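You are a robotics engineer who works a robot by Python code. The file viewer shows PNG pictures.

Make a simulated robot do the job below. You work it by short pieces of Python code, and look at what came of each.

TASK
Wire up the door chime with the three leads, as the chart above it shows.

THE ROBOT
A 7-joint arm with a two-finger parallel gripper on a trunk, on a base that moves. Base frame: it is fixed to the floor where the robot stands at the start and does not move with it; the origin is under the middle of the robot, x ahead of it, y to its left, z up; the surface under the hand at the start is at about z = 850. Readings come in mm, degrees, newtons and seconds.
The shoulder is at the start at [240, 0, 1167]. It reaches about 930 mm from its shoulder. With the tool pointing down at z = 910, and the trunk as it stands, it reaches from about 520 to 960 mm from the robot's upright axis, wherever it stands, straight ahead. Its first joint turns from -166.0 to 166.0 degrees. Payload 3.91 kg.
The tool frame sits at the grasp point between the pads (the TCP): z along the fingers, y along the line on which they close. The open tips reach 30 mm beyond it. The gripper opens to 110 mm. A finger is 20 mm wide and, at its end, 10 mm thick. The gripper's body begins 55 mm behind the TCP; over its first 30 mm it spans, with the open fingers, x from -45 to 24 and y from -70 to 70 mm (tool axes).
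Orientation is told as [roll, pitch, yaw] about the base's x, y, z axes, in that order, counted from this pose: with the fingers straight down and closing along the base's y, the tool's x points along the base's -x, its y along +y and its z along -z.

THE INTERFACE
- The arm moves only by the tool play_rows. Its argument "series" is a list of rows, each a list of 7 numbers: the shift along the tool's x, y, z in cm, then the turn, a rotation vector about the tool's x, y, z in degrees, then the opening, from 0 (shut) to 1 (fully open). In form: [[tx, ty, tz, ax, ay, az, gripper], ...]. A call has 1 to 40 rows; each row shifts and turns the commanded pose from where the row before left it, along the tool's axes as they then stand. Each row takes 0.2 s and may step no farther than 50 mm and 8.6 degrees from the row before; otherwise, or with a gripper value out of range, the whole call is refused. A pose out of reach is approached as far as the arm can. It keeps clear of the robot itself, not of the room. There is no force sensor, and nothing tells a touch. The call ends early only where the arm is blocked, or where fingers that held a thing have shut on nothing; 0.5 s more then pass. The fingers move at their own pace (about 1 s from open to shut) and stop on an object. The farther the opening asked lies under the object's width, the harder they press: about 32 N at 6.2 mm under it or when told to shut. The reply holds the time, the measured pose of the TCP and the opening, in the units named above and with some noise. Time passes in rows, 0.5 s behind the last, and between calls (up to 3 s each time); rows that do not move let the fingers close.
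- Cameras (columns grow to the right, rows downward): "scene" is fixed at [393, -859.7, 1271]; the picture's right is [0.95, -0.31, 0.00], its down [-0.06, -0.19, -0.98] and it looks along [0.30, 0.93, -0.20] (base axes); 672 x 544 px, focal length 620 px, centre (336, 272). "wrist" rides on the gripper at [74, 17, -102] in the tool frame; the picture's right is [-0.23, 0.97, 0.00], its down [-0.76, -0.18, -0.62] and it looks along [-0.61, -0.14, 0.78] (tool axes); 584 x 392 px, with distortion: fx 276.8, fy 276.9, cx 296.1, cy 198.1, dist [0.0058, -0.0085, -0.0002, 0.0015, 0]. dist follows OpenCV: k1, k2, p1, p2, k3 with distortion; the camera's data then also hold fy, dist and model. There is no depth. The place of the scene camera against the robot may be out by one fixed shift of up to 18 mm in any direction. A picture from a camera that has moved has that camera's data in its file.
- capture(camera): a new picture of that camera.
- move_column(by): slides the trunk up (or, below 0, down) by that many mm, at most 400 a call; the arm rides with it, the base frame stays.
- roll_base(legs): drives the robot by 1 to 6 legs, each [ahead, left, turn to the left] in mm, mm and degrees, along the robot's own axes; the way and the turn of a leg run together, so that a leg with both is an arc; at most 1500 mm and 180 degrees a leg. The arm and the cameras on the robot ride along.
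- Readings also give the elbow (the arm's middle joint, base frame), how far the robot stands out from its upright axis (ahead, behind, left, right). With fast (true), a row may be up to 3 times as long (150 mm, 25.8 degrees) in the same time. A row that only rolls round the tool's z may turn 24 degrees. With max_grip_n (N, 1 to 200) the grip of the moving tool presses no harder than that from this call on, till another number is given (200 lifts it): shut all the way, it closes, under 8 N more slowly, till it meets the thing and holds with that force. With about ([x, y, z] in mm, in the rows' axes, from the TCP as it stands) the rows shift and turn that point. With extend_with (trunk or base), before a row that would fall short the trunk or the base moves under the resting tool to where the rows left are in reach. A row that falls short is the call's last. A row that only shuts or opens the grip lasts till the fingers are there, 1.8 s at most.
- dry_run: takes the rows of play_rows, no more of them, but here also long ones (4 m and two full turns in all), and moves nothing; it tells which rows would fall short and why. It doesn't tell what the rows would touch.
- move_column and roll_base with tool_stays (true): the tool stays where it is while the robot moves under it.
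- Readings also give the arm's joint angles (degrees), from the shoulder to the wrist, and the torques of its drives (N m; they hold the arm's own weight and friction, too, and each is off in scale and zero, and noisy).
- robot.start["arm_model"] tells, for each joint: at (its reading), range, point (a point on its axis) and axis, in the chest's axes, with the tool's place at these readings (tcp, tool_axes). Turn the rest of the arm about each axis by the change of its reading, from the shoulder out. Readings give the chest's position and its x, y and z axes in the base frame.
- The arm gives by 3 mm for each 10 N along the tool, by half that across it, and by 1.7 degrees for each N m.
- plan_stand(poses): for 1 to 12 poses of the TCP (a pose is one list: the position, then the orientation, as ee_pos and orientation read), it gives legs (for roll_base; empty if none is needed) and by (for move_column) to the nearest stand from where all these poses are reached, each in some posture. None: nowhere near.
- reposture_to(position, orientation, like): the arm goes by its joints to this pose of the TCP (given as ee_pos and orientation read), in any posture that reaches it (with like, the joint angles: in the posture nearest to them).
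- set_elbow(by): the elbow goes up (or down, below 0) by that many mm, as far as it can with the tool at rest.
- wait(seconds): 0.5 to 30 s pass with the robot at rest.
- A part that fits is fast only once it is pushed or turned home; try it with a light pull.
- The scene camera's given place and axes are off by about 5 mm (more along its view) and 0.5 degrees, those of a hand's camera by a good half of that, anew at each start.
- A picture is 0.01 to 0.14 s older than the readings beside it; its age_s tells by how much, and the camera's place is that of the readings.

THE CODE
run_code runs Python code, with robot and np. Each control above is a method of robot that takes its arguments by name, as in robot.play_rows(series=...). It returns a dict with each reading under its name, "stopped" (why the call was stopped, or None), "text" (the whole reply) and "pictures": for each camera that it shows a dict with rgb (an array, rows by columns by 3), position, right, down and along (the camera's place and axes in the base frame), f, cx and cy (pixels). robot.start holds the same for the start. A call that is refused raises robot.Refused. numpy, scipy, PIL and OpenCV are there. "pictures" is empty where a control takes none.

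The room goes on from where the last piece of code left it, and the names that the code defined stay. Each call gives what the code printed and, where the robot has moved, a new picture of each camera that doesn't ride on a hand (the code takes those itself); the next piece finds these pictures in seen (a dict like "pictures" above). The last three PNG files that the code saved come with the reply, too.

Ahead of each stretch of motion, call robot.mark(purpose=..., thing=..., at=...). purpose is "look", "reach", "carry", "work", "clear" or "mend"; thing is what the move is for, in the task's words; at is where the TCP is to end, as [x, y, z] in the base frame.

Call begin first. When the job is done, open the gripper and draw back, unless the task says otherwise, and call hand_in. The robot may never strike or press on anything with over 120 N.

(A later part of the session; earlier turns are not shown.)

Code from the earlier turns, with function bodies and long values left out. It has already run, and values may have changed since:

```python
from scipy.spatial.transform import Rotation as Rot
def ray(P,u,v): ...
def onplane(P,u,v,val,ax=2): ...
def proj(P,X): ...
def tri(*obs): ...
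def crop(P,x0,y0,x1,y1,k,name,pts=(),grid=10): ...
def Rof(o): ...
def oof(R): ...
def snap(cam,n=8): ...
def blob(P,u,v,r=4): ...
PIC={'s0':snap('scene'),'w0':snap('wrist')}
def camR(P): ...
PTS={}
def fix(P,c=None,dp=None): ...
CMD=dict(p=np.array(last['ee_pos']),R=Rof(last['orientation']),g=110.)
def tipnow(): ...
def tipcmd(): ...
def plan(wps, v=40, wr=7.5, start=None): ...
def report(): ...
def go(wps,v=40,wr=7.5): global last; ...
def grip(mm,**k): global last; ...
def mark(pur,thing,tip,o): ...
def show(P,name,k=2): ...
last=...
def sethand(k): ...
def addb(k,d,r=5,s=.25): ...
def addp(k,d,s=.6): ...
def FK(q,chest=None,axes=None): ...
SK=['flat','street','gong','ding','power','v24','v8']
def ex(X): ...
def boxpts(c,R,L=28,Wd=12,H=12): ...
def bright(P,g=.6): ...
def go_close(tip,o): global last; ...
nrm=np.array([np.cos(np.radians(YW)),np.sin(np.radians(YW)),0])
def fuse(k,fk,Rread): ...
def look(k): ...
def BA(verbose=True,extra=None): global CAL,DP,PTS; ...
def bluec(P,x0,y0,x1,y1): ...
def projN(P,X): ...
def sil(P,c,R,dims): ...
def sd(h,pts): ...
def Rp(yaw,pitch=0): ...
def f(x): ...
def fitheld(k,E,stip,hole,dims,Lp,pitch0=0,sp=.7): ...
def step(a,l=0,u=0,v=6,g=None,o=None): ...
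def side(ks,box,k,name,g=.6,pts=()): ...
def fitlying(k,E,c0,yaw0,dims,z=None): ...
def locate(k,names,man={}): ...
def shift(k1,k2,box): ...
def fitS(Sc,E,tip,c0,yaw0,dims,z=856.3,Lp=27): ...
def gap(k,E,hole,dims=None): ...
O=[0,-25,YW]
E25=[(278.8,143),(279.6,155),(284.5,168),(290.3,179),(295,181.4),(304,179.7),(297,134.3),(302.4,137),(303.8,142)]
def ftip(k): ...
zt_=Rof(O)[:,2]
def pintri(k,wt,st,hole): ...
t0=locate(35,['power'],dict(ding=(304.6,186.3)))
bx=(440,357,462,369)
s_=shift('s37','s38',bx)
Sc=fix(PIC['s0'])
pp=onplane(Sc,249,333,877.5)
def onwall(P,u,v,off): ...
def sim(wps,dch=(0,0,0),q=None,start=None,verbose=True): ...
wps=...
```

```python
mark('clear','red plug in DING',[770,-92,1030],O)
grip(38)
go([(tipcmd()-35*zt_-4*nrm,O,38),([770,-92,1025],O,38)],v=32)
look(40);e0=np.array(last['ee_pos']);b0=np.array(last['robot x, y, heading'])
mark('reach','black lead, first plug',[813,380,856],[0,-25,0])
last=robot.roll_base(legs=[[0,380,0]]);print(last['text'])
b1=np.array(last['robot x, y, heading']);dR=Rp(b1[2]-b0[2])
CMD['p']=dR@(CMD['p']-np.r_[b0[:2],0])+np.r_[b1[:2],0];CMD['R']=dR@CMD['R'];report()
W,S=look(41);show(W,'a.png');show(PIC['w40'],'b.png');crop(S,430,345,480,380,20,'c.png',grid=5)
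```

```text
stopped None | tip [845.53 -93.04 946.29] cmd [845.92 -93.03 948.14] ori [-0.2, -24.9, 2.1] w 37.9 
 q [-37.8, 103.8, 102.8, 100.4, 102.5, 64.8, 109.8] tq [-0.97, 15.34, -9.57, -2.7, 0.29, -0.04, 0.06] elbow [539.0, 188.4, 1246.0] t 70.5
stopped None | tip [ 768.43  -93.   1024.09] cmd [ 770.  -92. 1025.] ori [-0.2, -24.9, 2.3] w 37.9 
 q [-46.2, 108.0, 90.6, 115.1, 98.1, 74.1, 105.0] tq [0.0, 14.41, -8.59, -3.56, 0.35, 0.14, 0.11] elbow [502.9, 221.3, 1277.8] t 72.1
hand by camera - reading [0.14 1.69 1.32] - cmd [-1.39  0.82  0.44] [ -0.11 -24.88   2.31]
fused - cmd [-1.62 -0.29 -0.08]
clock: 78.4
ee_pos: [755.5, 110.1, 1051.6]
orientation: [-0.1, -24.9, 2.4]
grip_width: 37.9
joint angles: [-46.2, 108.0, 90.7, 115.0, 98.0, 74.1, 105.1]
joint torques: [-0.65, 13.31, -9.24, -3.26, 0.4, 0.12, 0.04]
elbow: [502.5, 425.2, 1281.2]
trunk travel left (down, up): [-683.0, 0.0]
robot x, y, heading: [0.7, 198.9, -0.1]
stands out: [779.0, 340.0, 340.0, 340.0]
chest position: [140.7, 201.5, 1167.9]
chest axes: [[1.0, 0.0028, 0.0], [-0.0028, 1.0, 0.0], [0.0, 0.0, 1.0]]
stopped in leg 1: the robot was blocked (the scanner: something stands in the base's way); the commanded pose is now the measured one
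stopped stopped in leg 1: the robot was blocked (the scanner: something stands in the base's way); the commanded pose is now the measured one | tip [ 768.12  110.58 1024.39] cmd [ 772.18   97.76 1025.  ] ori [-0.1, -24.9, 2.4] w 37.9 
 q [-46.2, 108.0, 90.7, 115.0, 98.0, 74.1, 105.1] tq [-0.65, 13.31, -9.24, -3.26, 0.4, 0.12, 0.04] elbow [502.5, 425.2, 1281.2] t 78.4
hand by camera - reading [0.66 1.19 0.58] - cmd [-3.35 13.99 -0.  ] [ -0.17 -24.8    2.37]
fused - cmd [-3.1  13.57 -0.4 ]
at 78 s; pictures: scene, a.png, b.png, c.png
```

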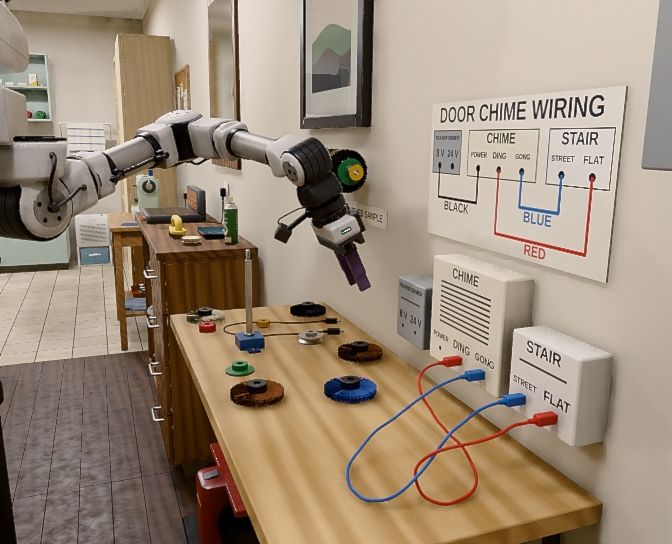

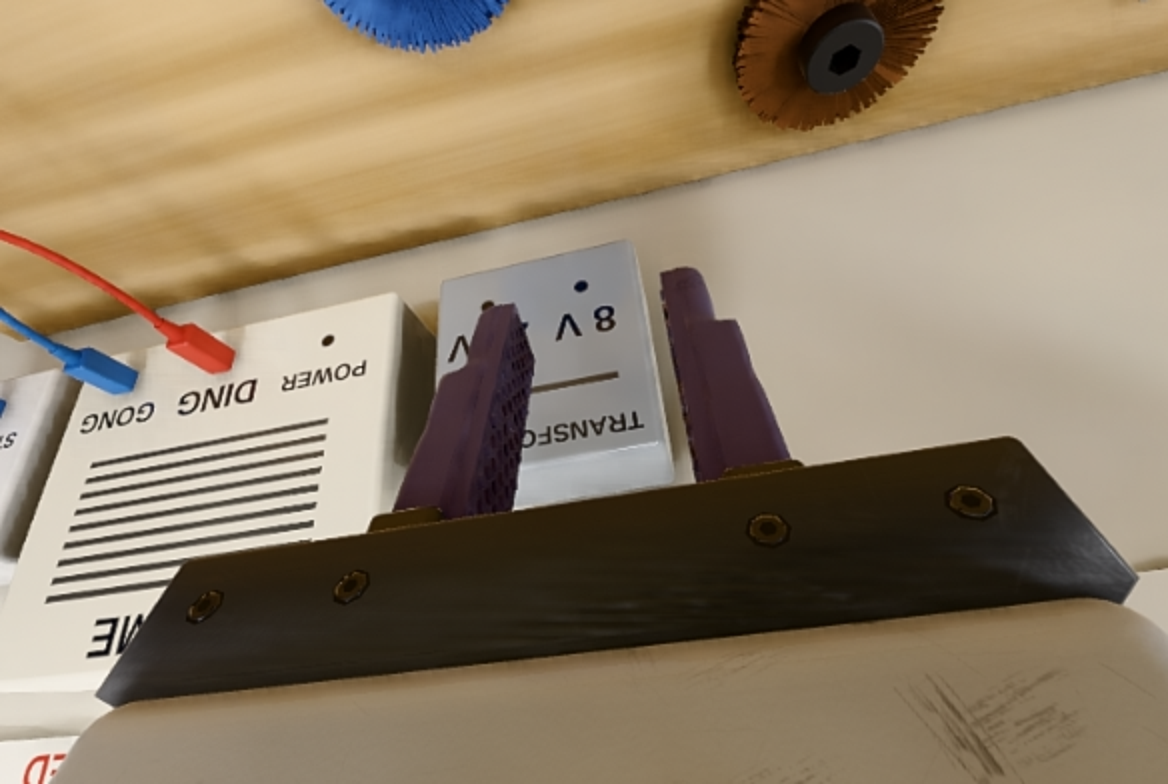

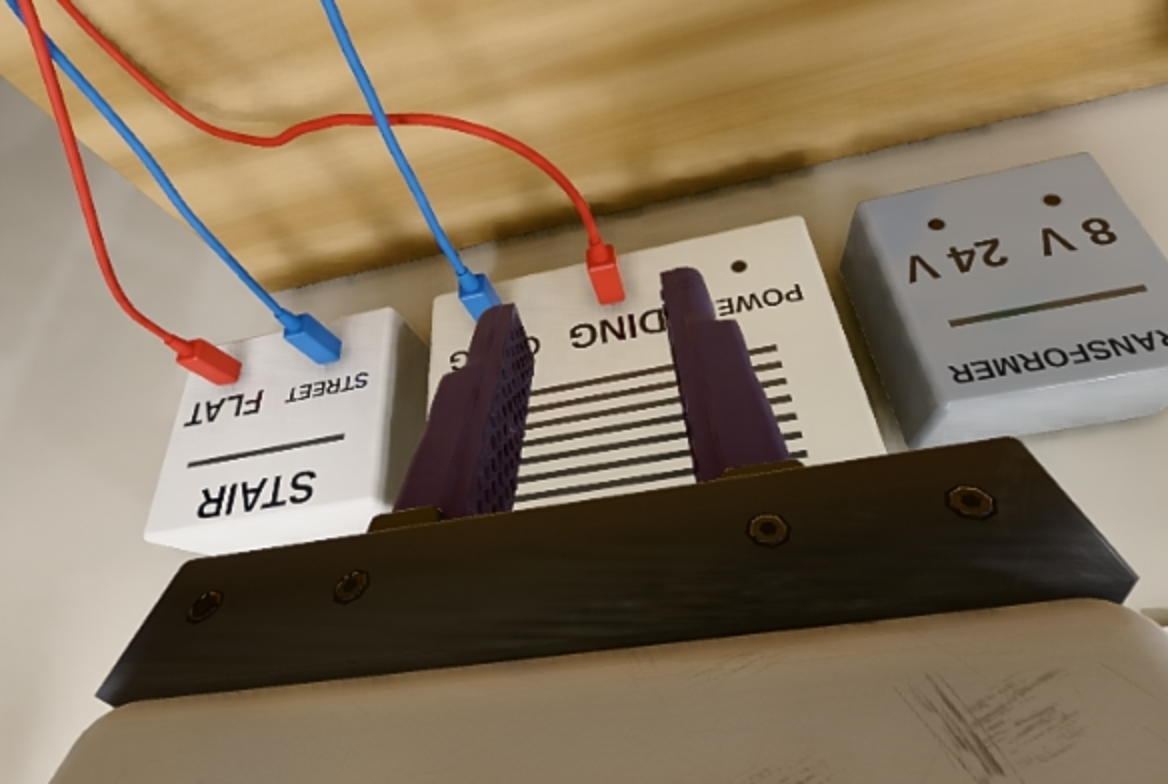

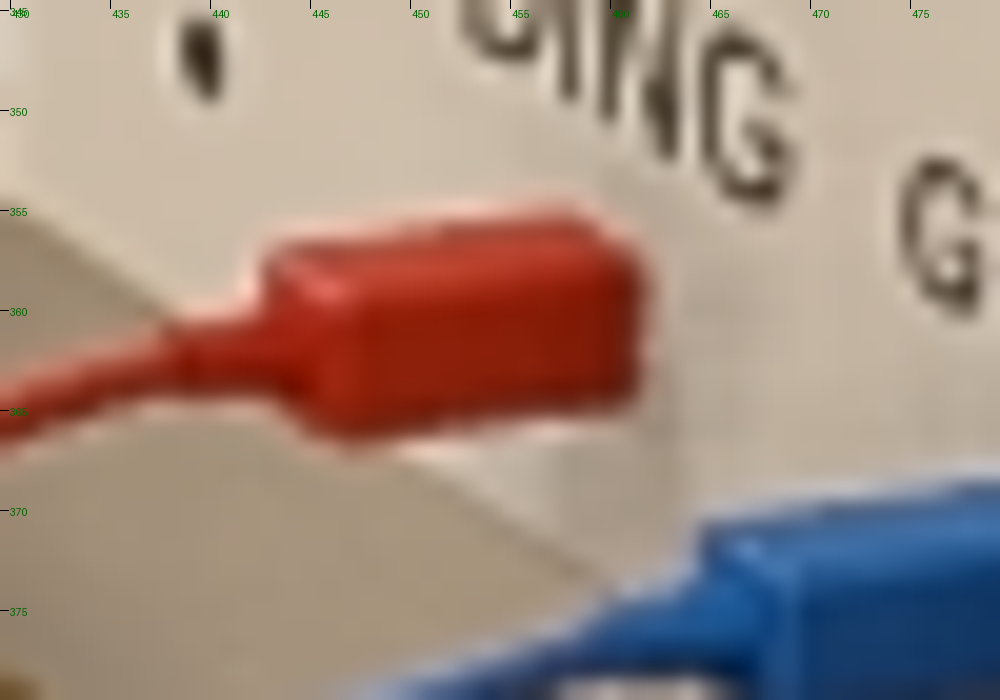

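```python
CMD.update(p=W['ee'].copy(),R=W['R'].copy(),yaw=2.4)
gap('s41',[(442.5,358),(450,355.9),(457,355.2),(461.8,359),(461.5,364),(454,366),(447.5,366.8),(444,365.3)],'ding')
locate(41,['power','v8']);locate(40,['power','v8','v24'])
for th in(25,20):
    wps=[([785,290,1020],[0,-th,1],38),([803,378,940],[0,-th,0],38),([813,380,856],[0,-th,0],38)]
    q=sim(wps);print(FK(q)[2]);print(robot.dry_run(series=plan(wps)[0])['text'])
    wps=[([785,290,1020],[0,-th,1],38),([803,420,960],[0,-th,0],38),([832,458,856],[0,-th,0],38)]
    q=sim(wps);print(robot.dry_run(series=plan(wps)[0])['text'])
a,A,pts=FK(last['joint angles']);crop(S,130,90,400,300,5,'a.png',projN(fix(S),pts))
```

```text
ding gap -0.025684535188496227 dz 0.08161641538085007 [-0.11 -0.15 -0.36 -0.13 -0.15 -0.1  -0.19 -0.25]
located ['power', 'v8'] [-0.84  0.31  0.25 -0.06 -0.01 -0.25] res [ 0.38  1.29 -0.55 -1.12]
tip seen [ 769.28  110.27 1024.76] minus cmd [ 0.28 -1.05  0.19]
located ['power', 'v8', 'v24'] [-0.13  0.91  0.1  -0.08 -0.01  0.03] res [-0.17  0.11 -0.04 -0.07  0.17  0.17]
tip seen [ 768.9   -92.73 1025.81] minus cmd [  -0.1  -204.05    1.24]
q [-69.85  89.74 104.25 100.41 108.17  55.18 142.76] elbow [ 395.87  528.35 1157.61] min axis dist post/sample [ 50.96 130.08] end [ 72.14 185.5 ]
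[[ 240.7   201.78 1267.9 ]
 [ 240.7   201.78 1167.9 ]
 [ 277.64  303.25 1167.36]
 [ 395.87  528.35 1157.61]
 [ 509.62  501.59 1128.02]
 [ 713.68  380.02 1068.98]
 [ 743.27  380.01 1005.54]]
every row is in reach
q [-71.41  87.67 102.09  88.88 101.29  54.28 158.42] elbow [ 387.01  531.85 1145.94] min axis dist post/sample [ 57.82 127.68] end [140.15 171.82]
every row is in reach
q [-67.37  89.93 103.2   96.73 102.84  59.78 146.4 ] elbow [ 410.02  521.3  1159.47] min axis dist post/sample [ 62.2  114.75] end [ 79.03 167.35]
[[ 240.7   201.78 1267.9 ]
 [ 240.7   201.78 1167.9 ]
 [ 282.    301.55 1167.73]
 [ 410.02  521.3  1159.47]
 [ 524.93  497.03 1132.3 ]
 [ 732.62  380.02 1076.83]
 [ 756.57  380.01 1011.05]]
every row is in reach
q [-68.6   87.88 101.12  84.93  97.61  59.66 161.19] elbow [ 403.17  524.33 1147.84] min axis dist post/sample [ 72.03 112.88] end [146.25 154.73]
every row is in reach
at 78 s; pictures: scene, a.png
```

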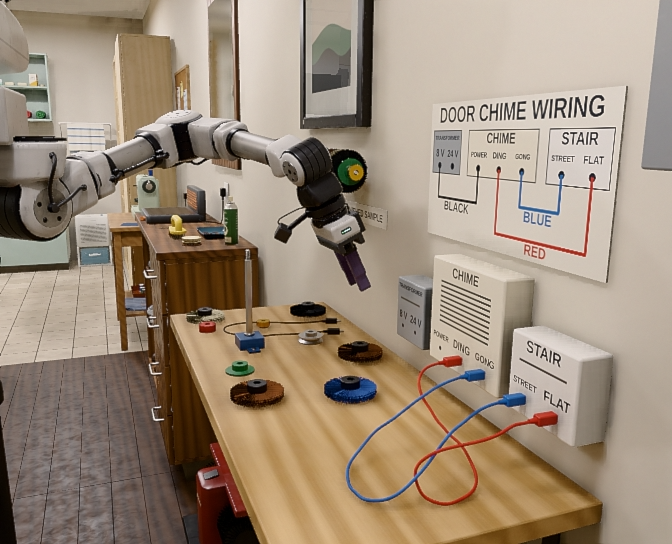

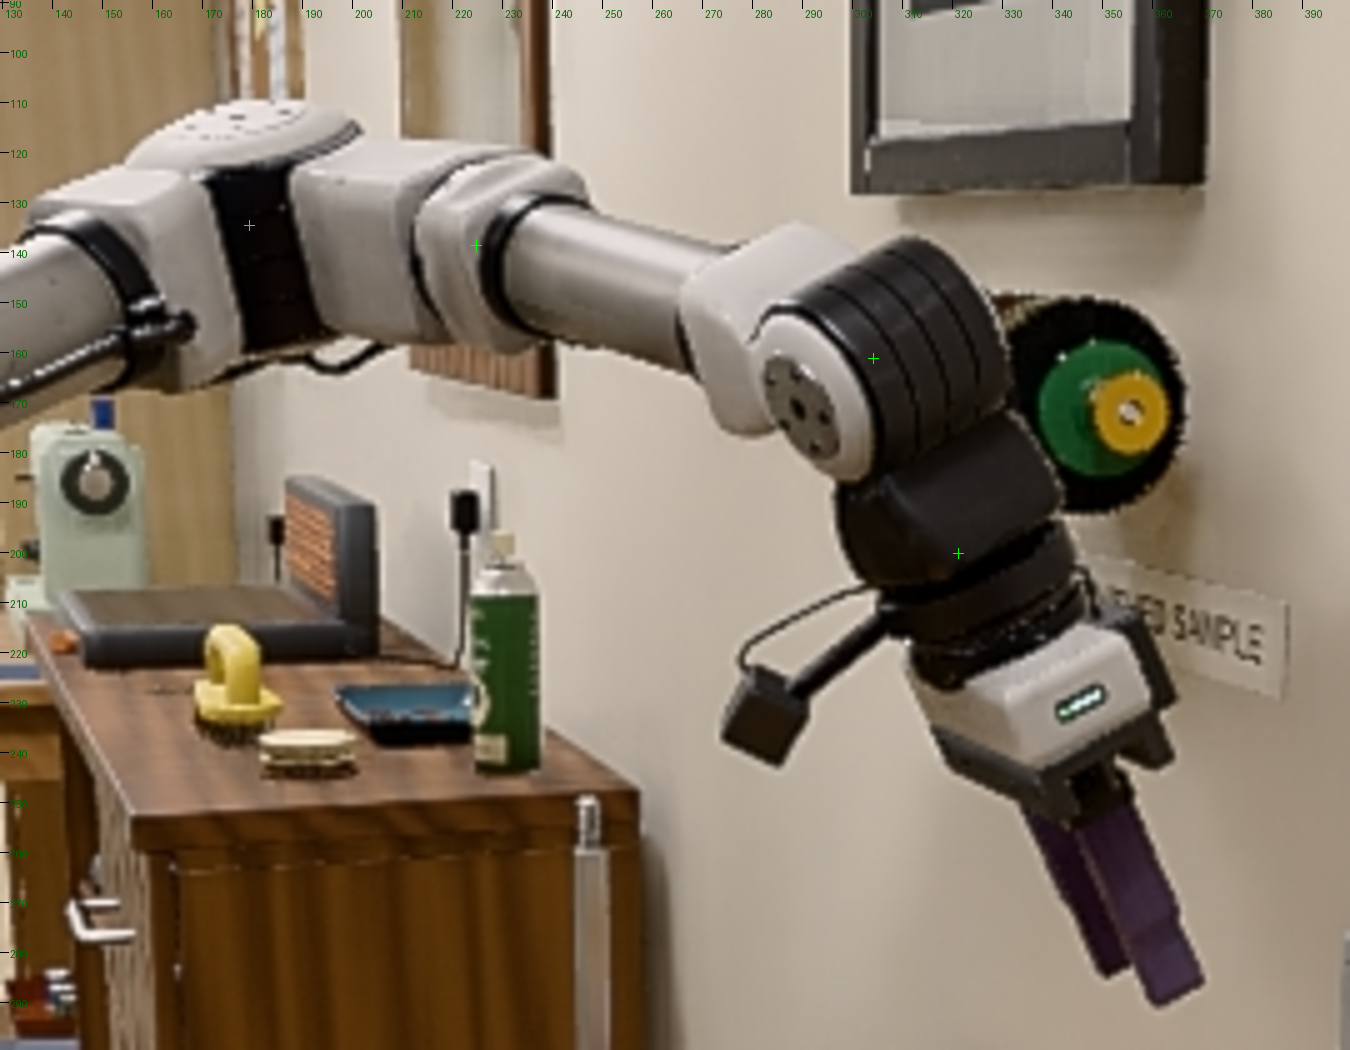

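```python
addb('w40',dict(power=(369.3,133),v24=(468,112),v8=(525.7,99.7)),8,.2);addb('w41',dict(power=(163.5,170),v8=(290.3,143)),7,.2)
def ex(X):
    r=[]
    for g in(SK[:2],SK[2:5],SK[5:]): Z=np.array([X[n][2] for n in g]);r+=list((Z-Z.mean())/.1)
    r+=[(X['rAtip'][2]-X['rBtip'][2])/.2,(X['bAtip'][2]-X['bBtip'][2])/.2,(X['rAtip'][2]-X['bAtip'][2])/1]
    T=np.array([X[n][2] for n in('bAr','bAf','bBr','bBf')]);r+=list((T-T.mean())/.3)
    return r
addp('w41',dict(brown2=(422.3,29.5)),.7)
BA(True,ex);print(DP['w40'],DP['w41'])
```

```text
big w2 flat [-0.36 -1.4 ]
 big w2 bBr [-0.33  0.86]
 big w2 bBf [-0.37  0.85]
 big w2 bBtip [0.21 1.19]
 big w5 flat [0.01 0.27]
 big w5 bBr [ 0.56 -1.02]
 big w5 bBtip [-0.07 -0.83]
 big w24 flat [0.04 0.48]
cost 170.66864391315946 153
[ 11.07  -1.7  -10.33  -0.39   0.33  -0.52   0.72  -0.55   0.7    0.34  -0.03  -0.11] 
 [1.43 1.26 1.35 0.08 0.1  0.09 0.29 0.29 0.45 0.08 0.08 0.08]
flat [ 868.16 -300.28  950.42] [0.48 0.36 0.39]
street [ 864.99 -240.8   950.26] [0.49 0.33 0.38]
gong [ 861.15 -151.65  949.74] [0.53 0.33 0.36]
ding [858.49 -91.96 949.7 ] [0.49 0.31 0.35]
v24 [851.39  52.77 949.86] [0.64 0.47 0.48]
v8 [849.17  98.78 949.87] [0.63 0.44 0.48]
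power [855.72 -32.01 949.63] [0.49 0.35 0.35]
rAtip [ 556.89 -121.16  857.34] [0.72 1.04 0.83]
rBtip [ 557.23 -200.61  857.37] [0.7  0.98 0.84]
corner [ 919.62 -335.97  848.24] [1.07 0.79 0.92]
bAr [ 851.   -172.83  861.19] [1.08 0.37 0.73]
bAf [ 877.97 -172.6   861.03] [1.23 0.4  0.72]
bBr [ 854.14 -253.14  861.04] [0.96 0.63 0.72]
bBf [ 881.3  -252.99  860.99] [1.1  0.65 0.73]
bAtip [ 890.35 -172.    856.24] [0.87 0.48 0.56]
bBtip [ 893.88 -251.52  856.25] [0.76 0.47 0.56]
bAb [ 850.42 -172.55  849.82] [2.11 0.43 1.53]
bBb [ 854.82 -253.83  848.13] [2.23 1.22 1.82]
kB [811.88 380.9  855.75] [ 5.76 19.74  6.61]
kA [829.   451.75 857.95] [ 6.42 22.28  6.91]
silv [747.34 341.58 873.14] [ 2.91 12.3   4.11]
brown2 [818.13 231.94 875.43] [1.04 1.08 1.08]
blackw [801.03 552.59 877.  ] [ 4.46 18.73  5.03]
[-0.02  0.49  0.13 -0.06 -0.01  0.02] [-0.13  0.67 -0.12 -0.07 -0.02 -0.04]
at 78 s; pictures: none, as the robot has not moved
```

```python
mark('reach','black lead, first plug',[831,458,856],[0,-25,0])
wps=[([778,300,1030],[0,-25,2],38),([786,405,1005],[0,-25,1],38),([803,456,935],[0,-25,0],38)]
sim(wps)
go(wps,v=36)
W,S=look(42);show(W,'a.png');crop(S,170,130,420,370,5,'c.png')
```

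```text
q [-76.95  93.67  96.13  97.32  96.64  60.13 157.1 ] elbow [ 355.1   544.38 1187.23] min axis dist post/sample [ 68.64 129.31] end [130.9  143.22]
stopped None | tip [802.53 456.74 934.59] cmd [803. 456. 935.] ori [-0.1, -24.9, 0.4] w 37.9 
 q [-76.7, 94.3, 96.6, 97.1, 96.0, 59.7, 156.9] tq [-1.07, 16.46, -9.9, -0.81, 0.17, -0.35, -0.04] elbow [356.7, 544.2, 1189.3] t 81.4
hand by camera - reading [-0.96  0.15  0.85] - cmd [-1.38  0.85  0.46] [ -0.08 -24.85   0.41]
fused - cmd [-0.35  0.45  0.17]
at 81 s; pictures: scene, a.png, c.png
```

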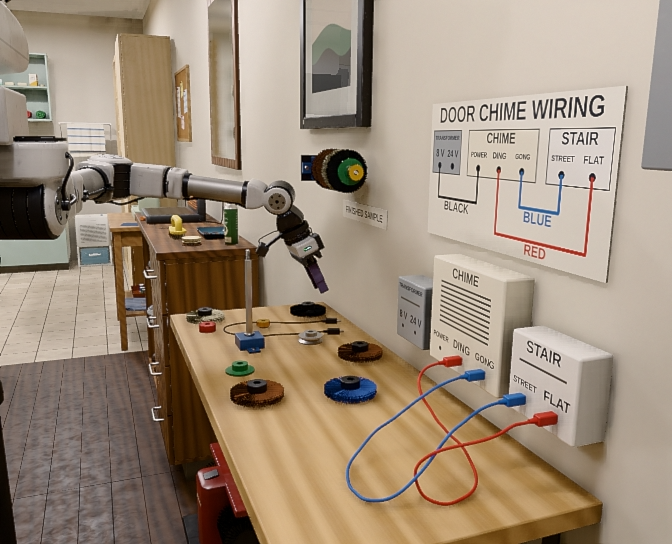

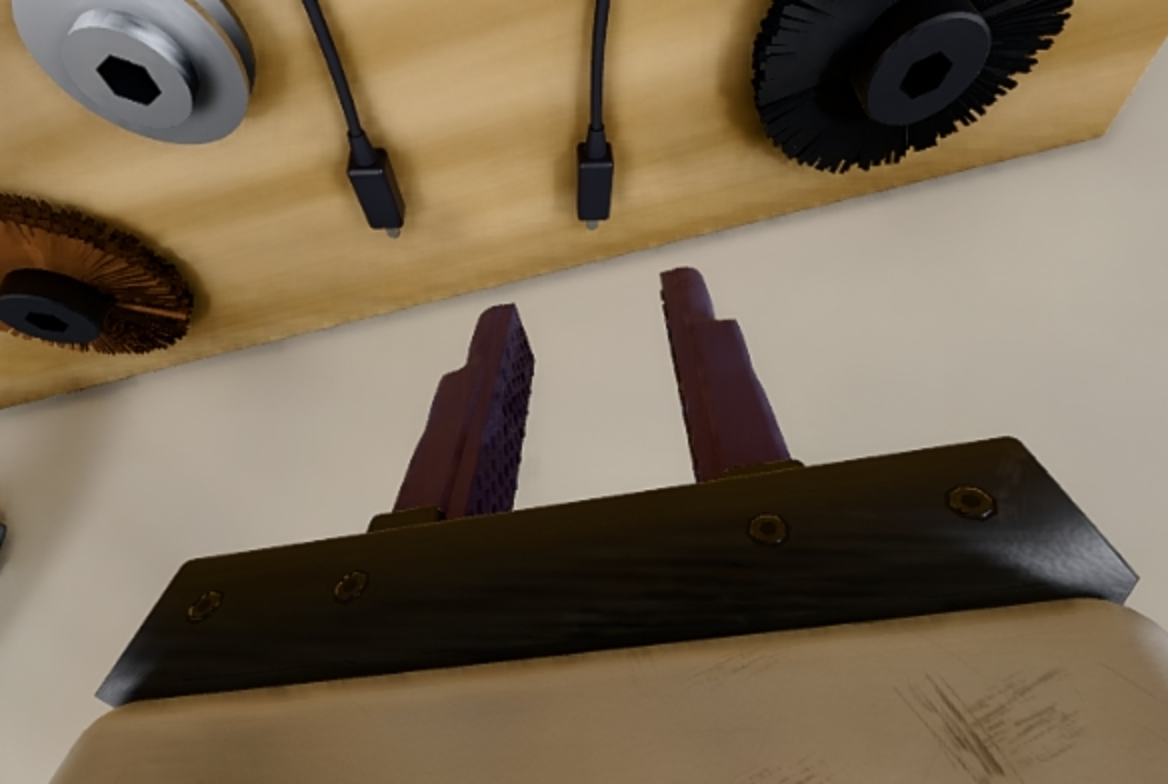

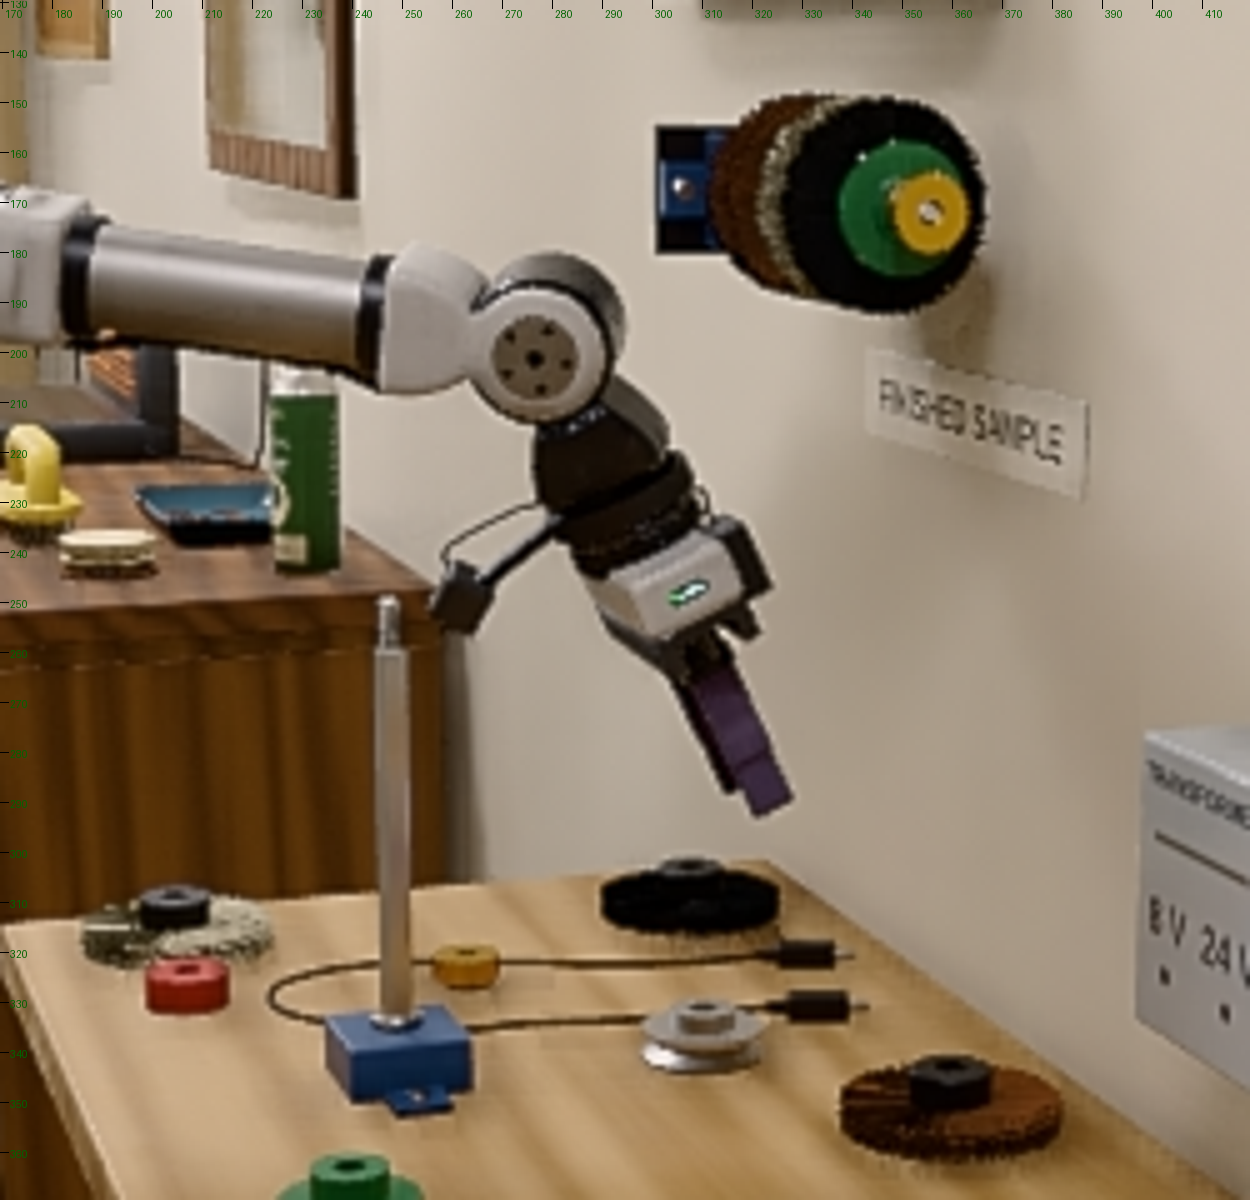

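```python
crop(bright(W),275,55,320,122,13,'a.png',grid=5);crop(bright(W),163,55,210,125,13,'b.png',grid=5)
```

```text
at 81 s; pictures: a.png, b.png
```

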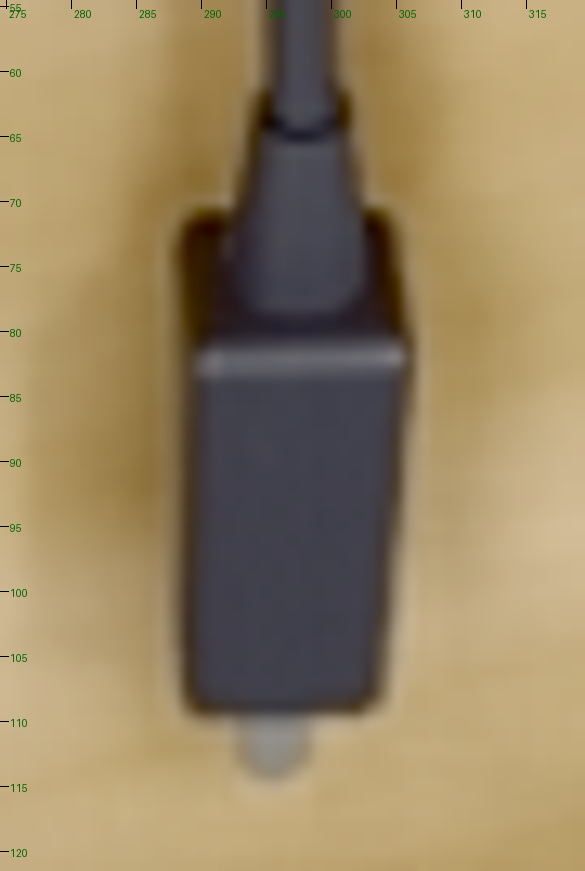

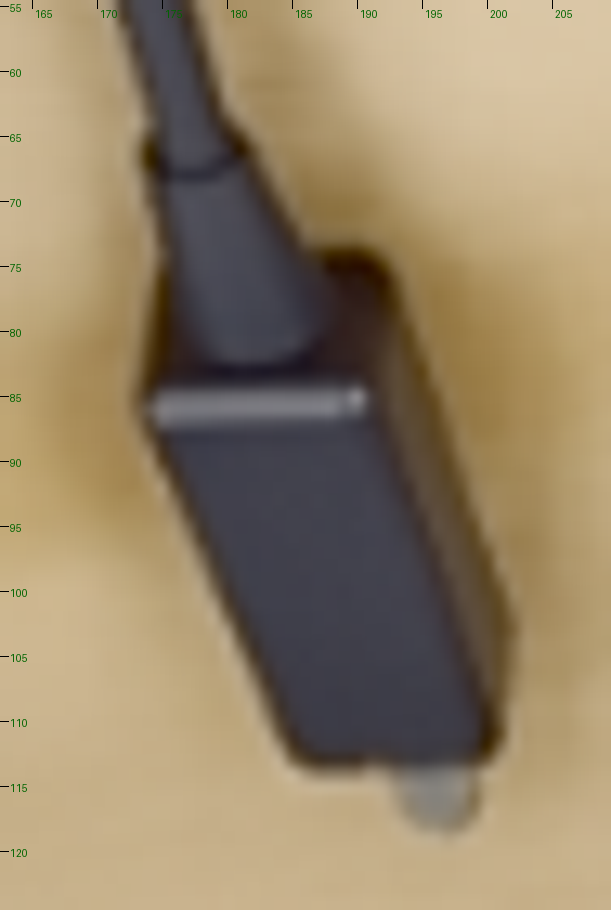

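```python
DK=(28,13,13,1.5)
kA=fitlying(42,[(288,74),(288.3,85),(288.3,105),(291,109.7),(301,109.6),(304.1,105),(306.2,84),(305.4,75),(303.5,70.3),(290,70.4)],(830,458),-18,DK,856)
kB=fitlying(42,[(174.3,77),(172.8,85),(178,98),(183.7,110.5),(188,113.8),(199,113.6),(202,104),(198,91),(193.6,78),(189,73.4)],(812,380),-18,DK,856)
Wc=fix(W);Sc=fix(PIC['s0'])
print(tri((Wc,295.6,113),(Sc,340.3,320.5)),tri((Wc,196.8,117),(Sc,343.2,330.7)))
print('pulley',tri((Wc,64,38.5),(Sc,310,330.8)),'black wheel',tri((Wc,463,37.5),(Sc,307.5,302.3)),onplane(Wc,376,35,860),'brown2',onplane(Wc,23,160,875.4))
for th in(25,):
    Og=[0,-th,kA[2]];c=np.r_[kA[:2],855.2];wps=[(c-35*Rof(Og)[:,2],Og,38),(c,Og,38)]
    sim(wps);print(robot.dry_run(series=plan(wps,22)[0])['text'])
    Og=[0,-th,kB[2]];c=np.r_[kB[:2],855.2];wps=[(c-55*Rof(Og)[:,2],Og,38),(c,Og,38)]
    sim(wps);print(robot.dry_run(series=plan(wps,22)[0])['text'])
```

```text
lying [828.21 458.94 -13.58] cost 43.54114710142411
lying [808.9  381.8  -14.32] cost 27.960923660660654
(array([852.86, 453.51, 854.32]), [0.64, 0.64]) (array([833.06, 375.14, 854.85]), [0.8, 0.8])
pulley (array([747.67, 347.45, 870.57]), [1.48, 1.48]) black wheel (array([803.31, 563.48, 873.65]), [1.08, 1.08]) [796.41 515.38 860.  ] brown2 [815.58 235.65 875.4 ]
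q [-72.64  85.69 100.03  86.14  93.93  54.72 179.43] elbow [ 379.88  533.99 1134.72] min axis dist post/sample [141.6 145.2] end [157.54 172.58]
would fall short: row 3, 4 (row 3: joint 7 at its end (1 is at the shoulder); short by 15.0 mm and 3.0 degrees; another posture of the arm reaches the last pose; with extend_with the robot looks for a place from which the rows are in reach)
q [-72.14  87.48 102.32  98.38 100.87  53.89 164.81] elbow [ 382.75  533.61 1144.52] min axis dist post/sample [ 94.09 149.15] end [ 95.09 186.17]
every row is in reach
at 81 s; pictures: scene
```

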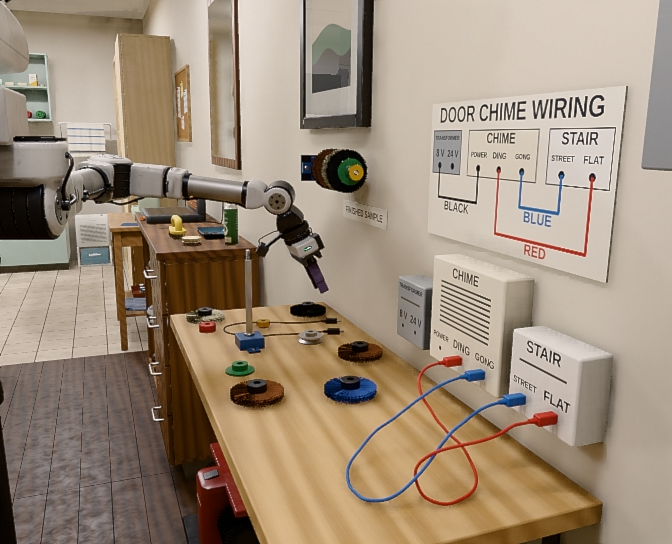

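```python
Og=[0,-25,-5];c=np.r_[kA[:2]+[.3,-.3],855.2];wps=[(c-35*Rof(Og)[:,2],Og,38),(c,Og,38)]
sim(wps);go(wps,22)
W,S=look(43);show(W,'a.png');crop(bright(W),255,110,345,200,11,'b.png',grid=5)
```

```text
q [-72.33  86.97 101.47  88.47  98.8   54.07 165.97] elbow [ 381.68  533.87 1141.85] min axis dist post/sample [135.76 146.26] end [145.95 174.2 ]
stopped None | tip [830.24 458.89 855.67] cmd [828.51 458.64 855.2 ] ori [-0.1, -24.8, -4.8] w 37.9 
 q [-72.0, 86.8, 100.8, 88.0, 98.6, 54.8, 166.1] tq [-0.06, 16.65, -9.35, -0.7, 0.16, -0.44, 0.04] elbow [384.3, 532.8, 1141.1] t 82.9
hand by camera - reading [-0.54 -0.04 -0.68] - cmd [ 1.28  0.22 -0.17] [ -0.11 -24.72  -4.66]
fused - cmd [ 1.56 -0.06  0.24]
at 83 s; pictures: scene, a.png, b.png
```

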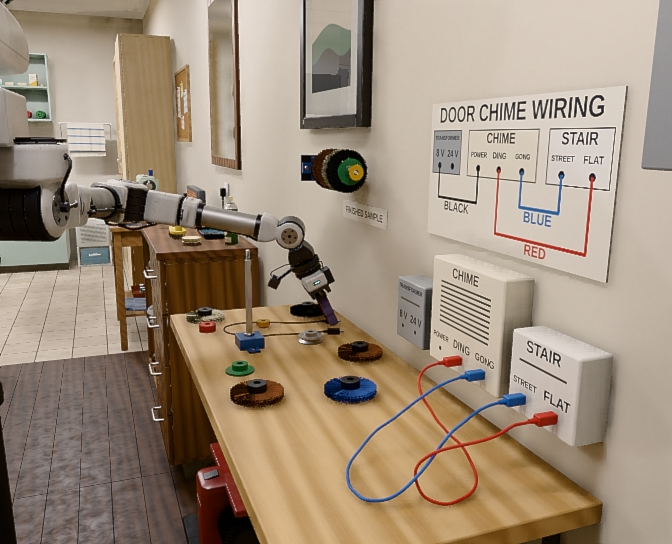

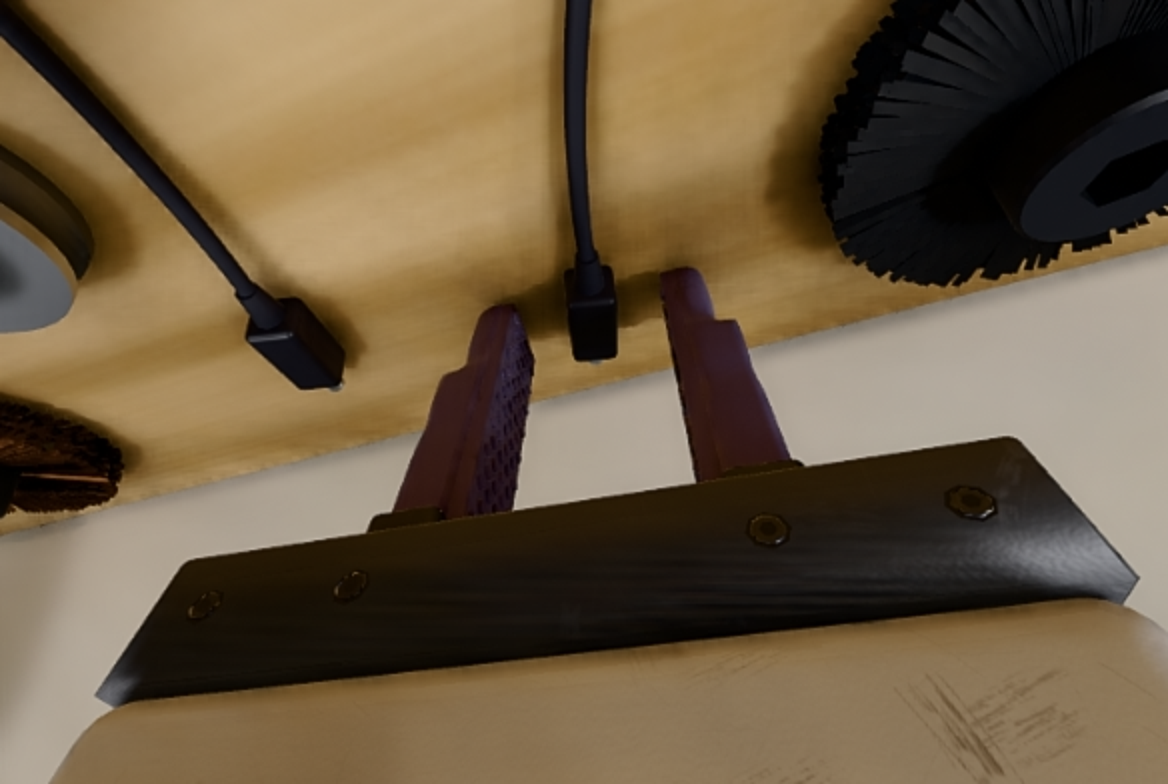

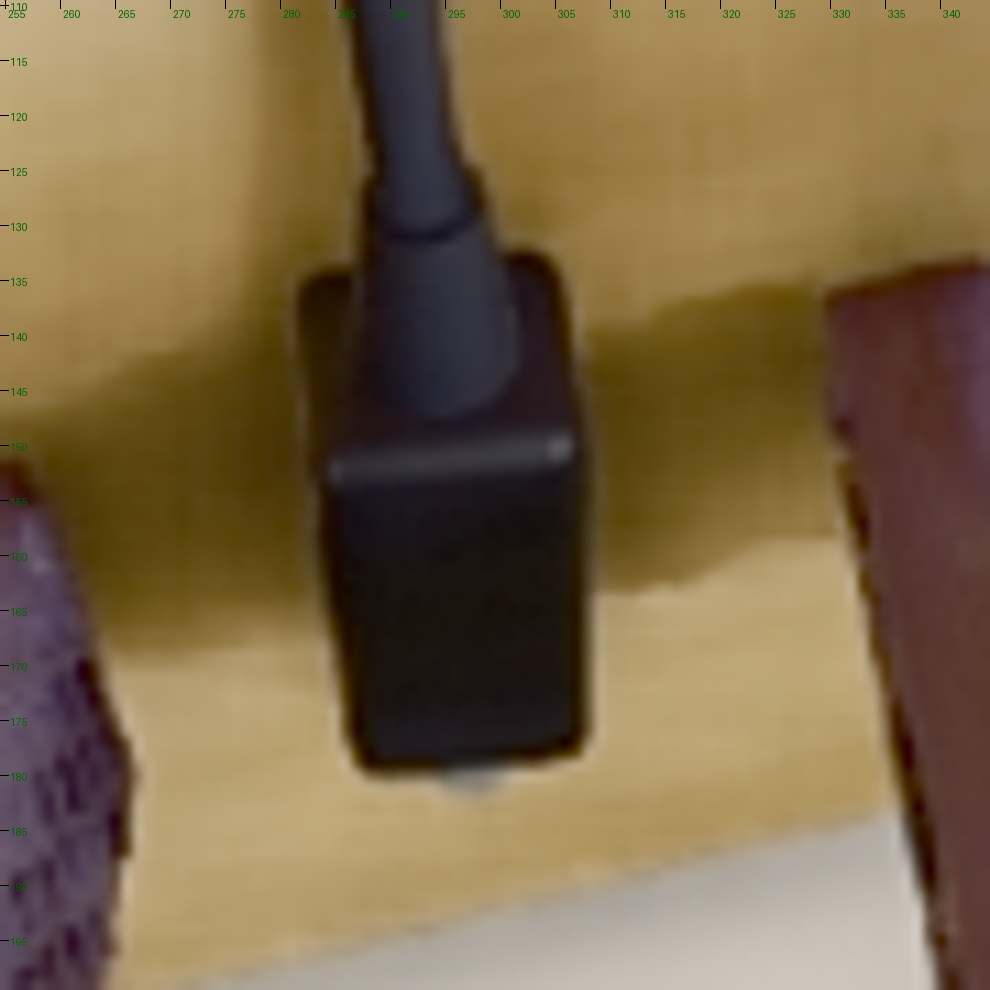

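```python
go_close(tipcmd()+[-1,0,0],Og)
look(44)
assert 10.5<last['grip_width']<12.8
H=PTS['v8']
mark('carry','black lead, first plug, to TRANSFORMER 8 V',H-13*nrm,O)
wps=[([808,464,935],[0,-25,-2],0),([778,452,1025],[0,-25,0],0),([772,340,1040],[0,-25,0],0)]
sim(wps);go(wps,26)
W,S=look(45);show(W,'a.png');side(['w44','w45'],(268,122,316,192),12,'b.png',pts=E25);crop(S,170,200,420,400,6,'c.png')
```

```text
stopped None | tip [829.24 459.49 855.57] cmd [827.51 458.64 855.2 ] ori [-0.1, -24.8, -4.8] w 11.7 
 q [-72.2, 86.9, 100.9, 88.2, 98.7, 54.8, 166.0] tq [-0.29, 16.62, -9.82, -0.89, 0.07, -0.31, 0.02] elbow [380.1, 534.3, 1139.5] t 84.0
hand by camera - reading [-1.12 -0.23  1.76] - cmd [0.7  0.63 2.17] [ -0.11 -24.85  -4.7 ]
fused - cmd [1.28 0.7  0.98]
q [-74.87 105.36  87.05 111.69  90.51  67.32 139.74] elbow [ 363.55  527.66 1262.35] min axis dist post/sample [ 80.96 128.03] end [ 80.96 130.83]
stopped None | tip [ 770.92  341.02 1040.18] cmd [ 772.  340. 1040.] ori [-0.2, -25.3, 0.1] w 11.7 
 q [-75.2, 105.6, 87.3, 111.8, 90.3, 66.7, 139.7] tq [-0.38, 12.8, -9.78, -3.09, 0.18, -0.29, 0.03] elbow [363.1, 527.8, 1265.7] t 87.3
hand by camera - reading [ 1.71  0.91 -0.5 ] - cmd [ 0.49  2.01 -0.39] [ -0.21 -25.07   0.25]
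fused - cmd [-0.46  1.52 -0.25]
at 88 s; pictures: scene, a.png, b.png, c.png
```

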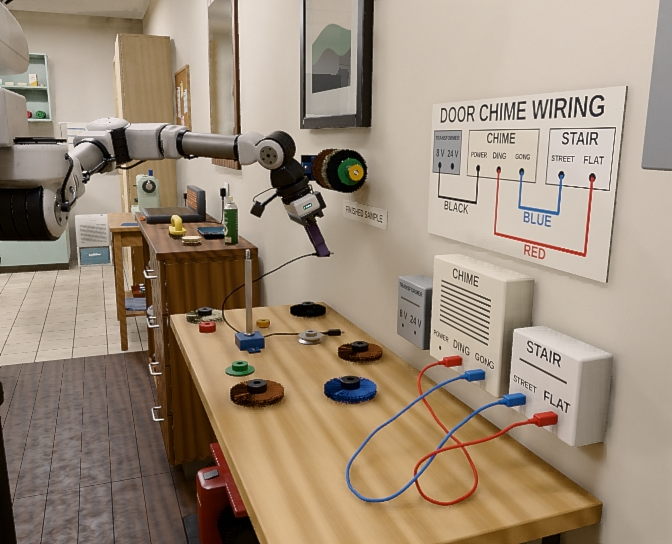

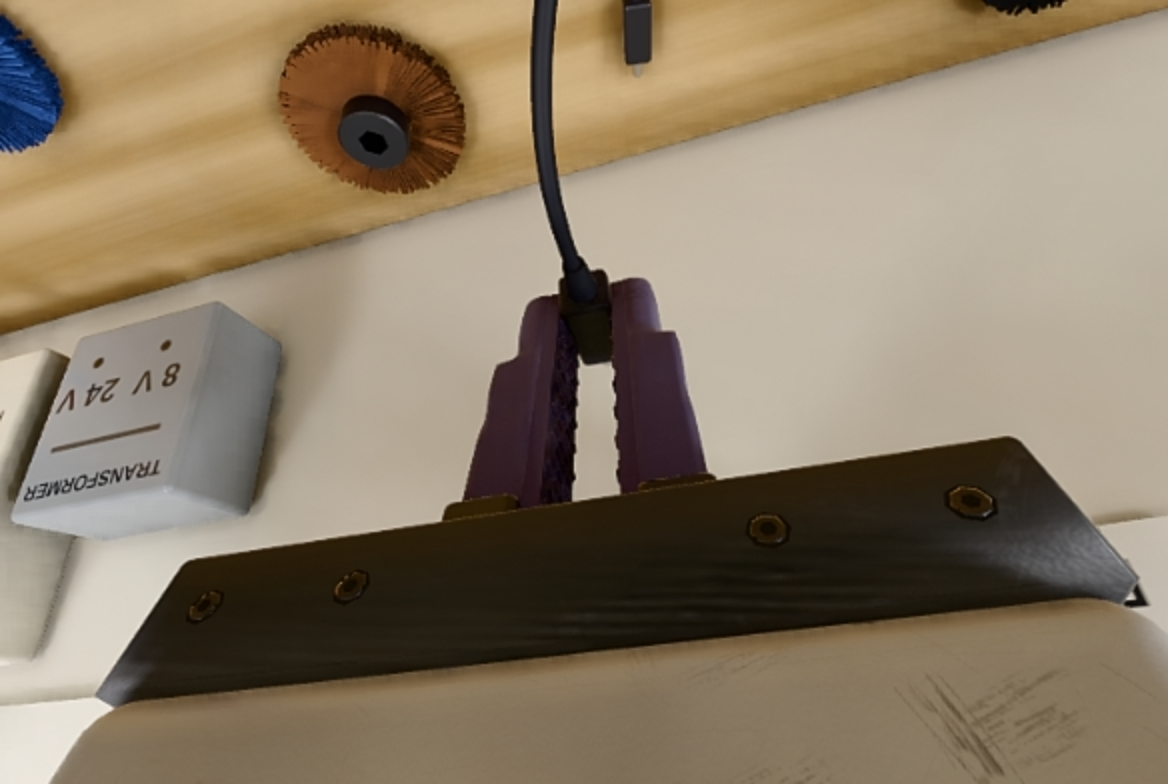

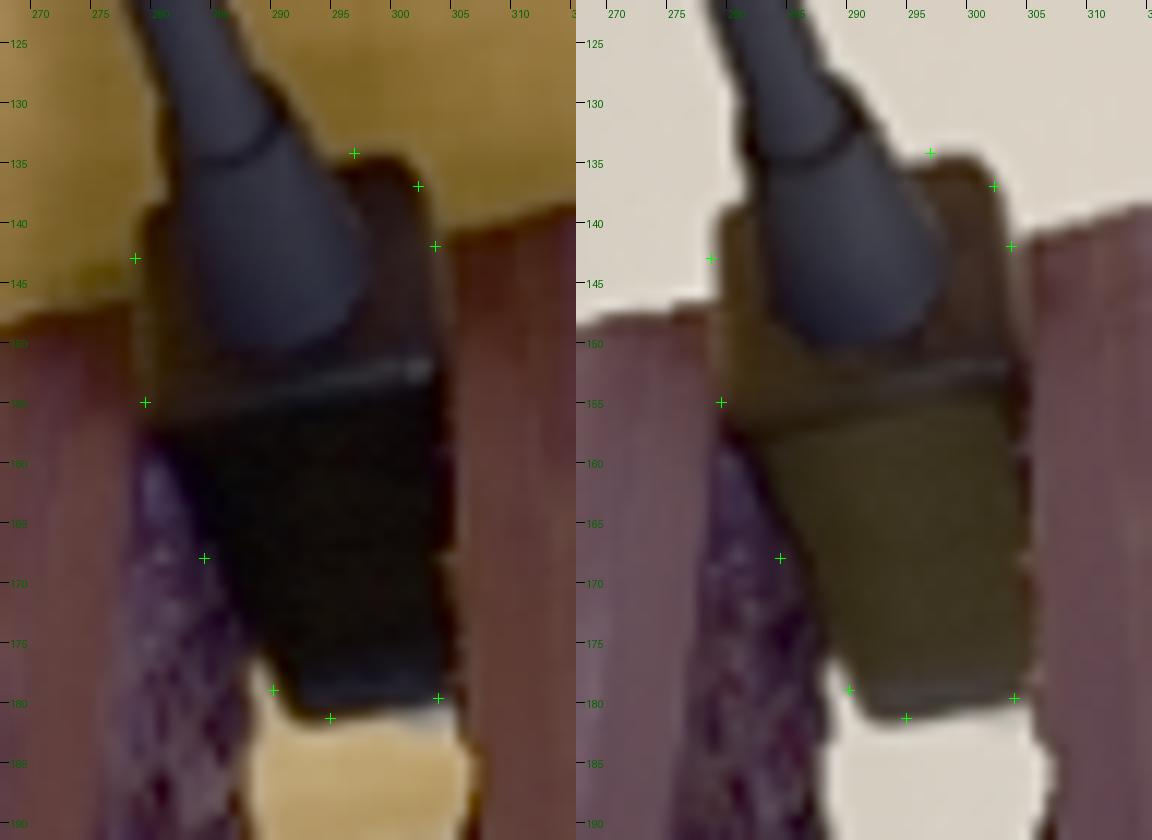

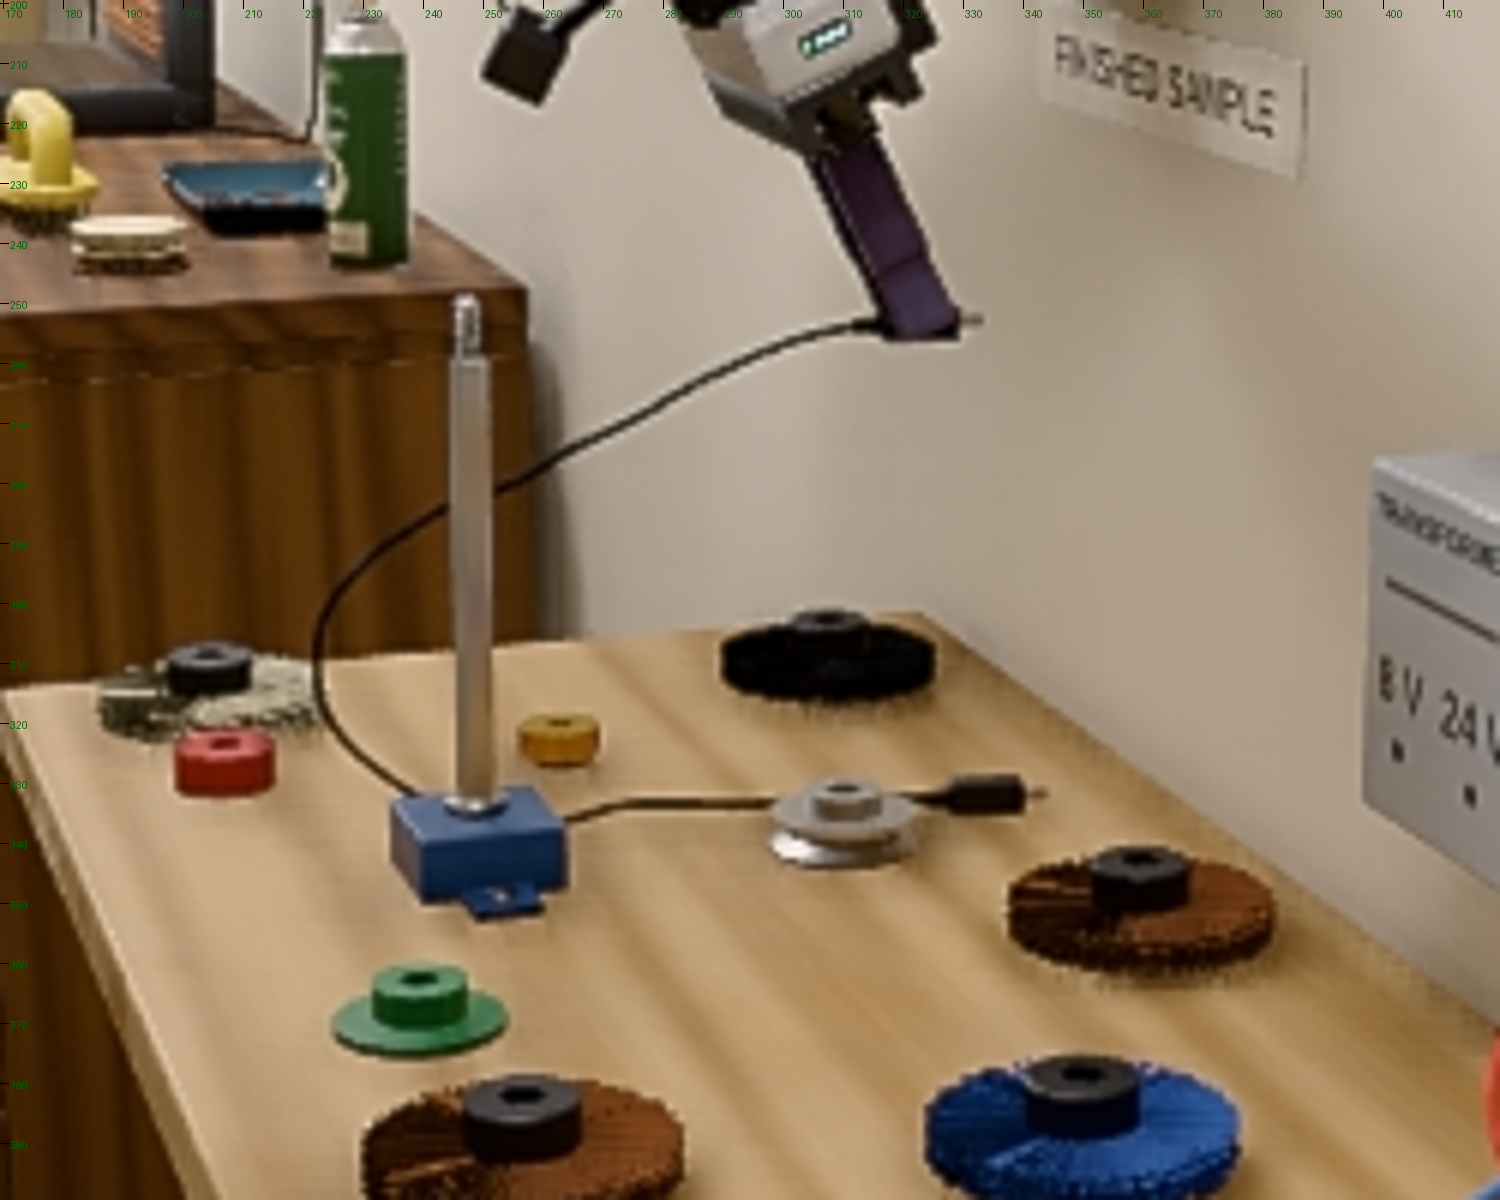

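```python
go([([800,170,1010],[0,-25,2],0)],20)
W,S=look(46);show(W,'a.png');crop(S,170,200,420,400,6,'c.png')
```

```text
stopped None | tip [ 801.26  169.67 1008.16] cmd [ 800.  170. 1010.] ori [0.0, -25.2, 2.1] w 11.7 
 q [-51.5, 106.4, 93.2, 111.3, 98.8, 69.8, 114.0] tq [-0.37, 12.68, -9.07, -3.35, 0.41, -0.07, 0.0] elbow [482.9, 449.8, 1269.5] t 90.2
hand by camera - reading [-2.24  0.82  1.5 ] - cmd [-1.07  0.46 -0.39] [  0.07 -25.1    2.21]
fused - cmd [-0.12  0.11 -1.21]
at 90 s; pictures: scene, a.png, c.png
```

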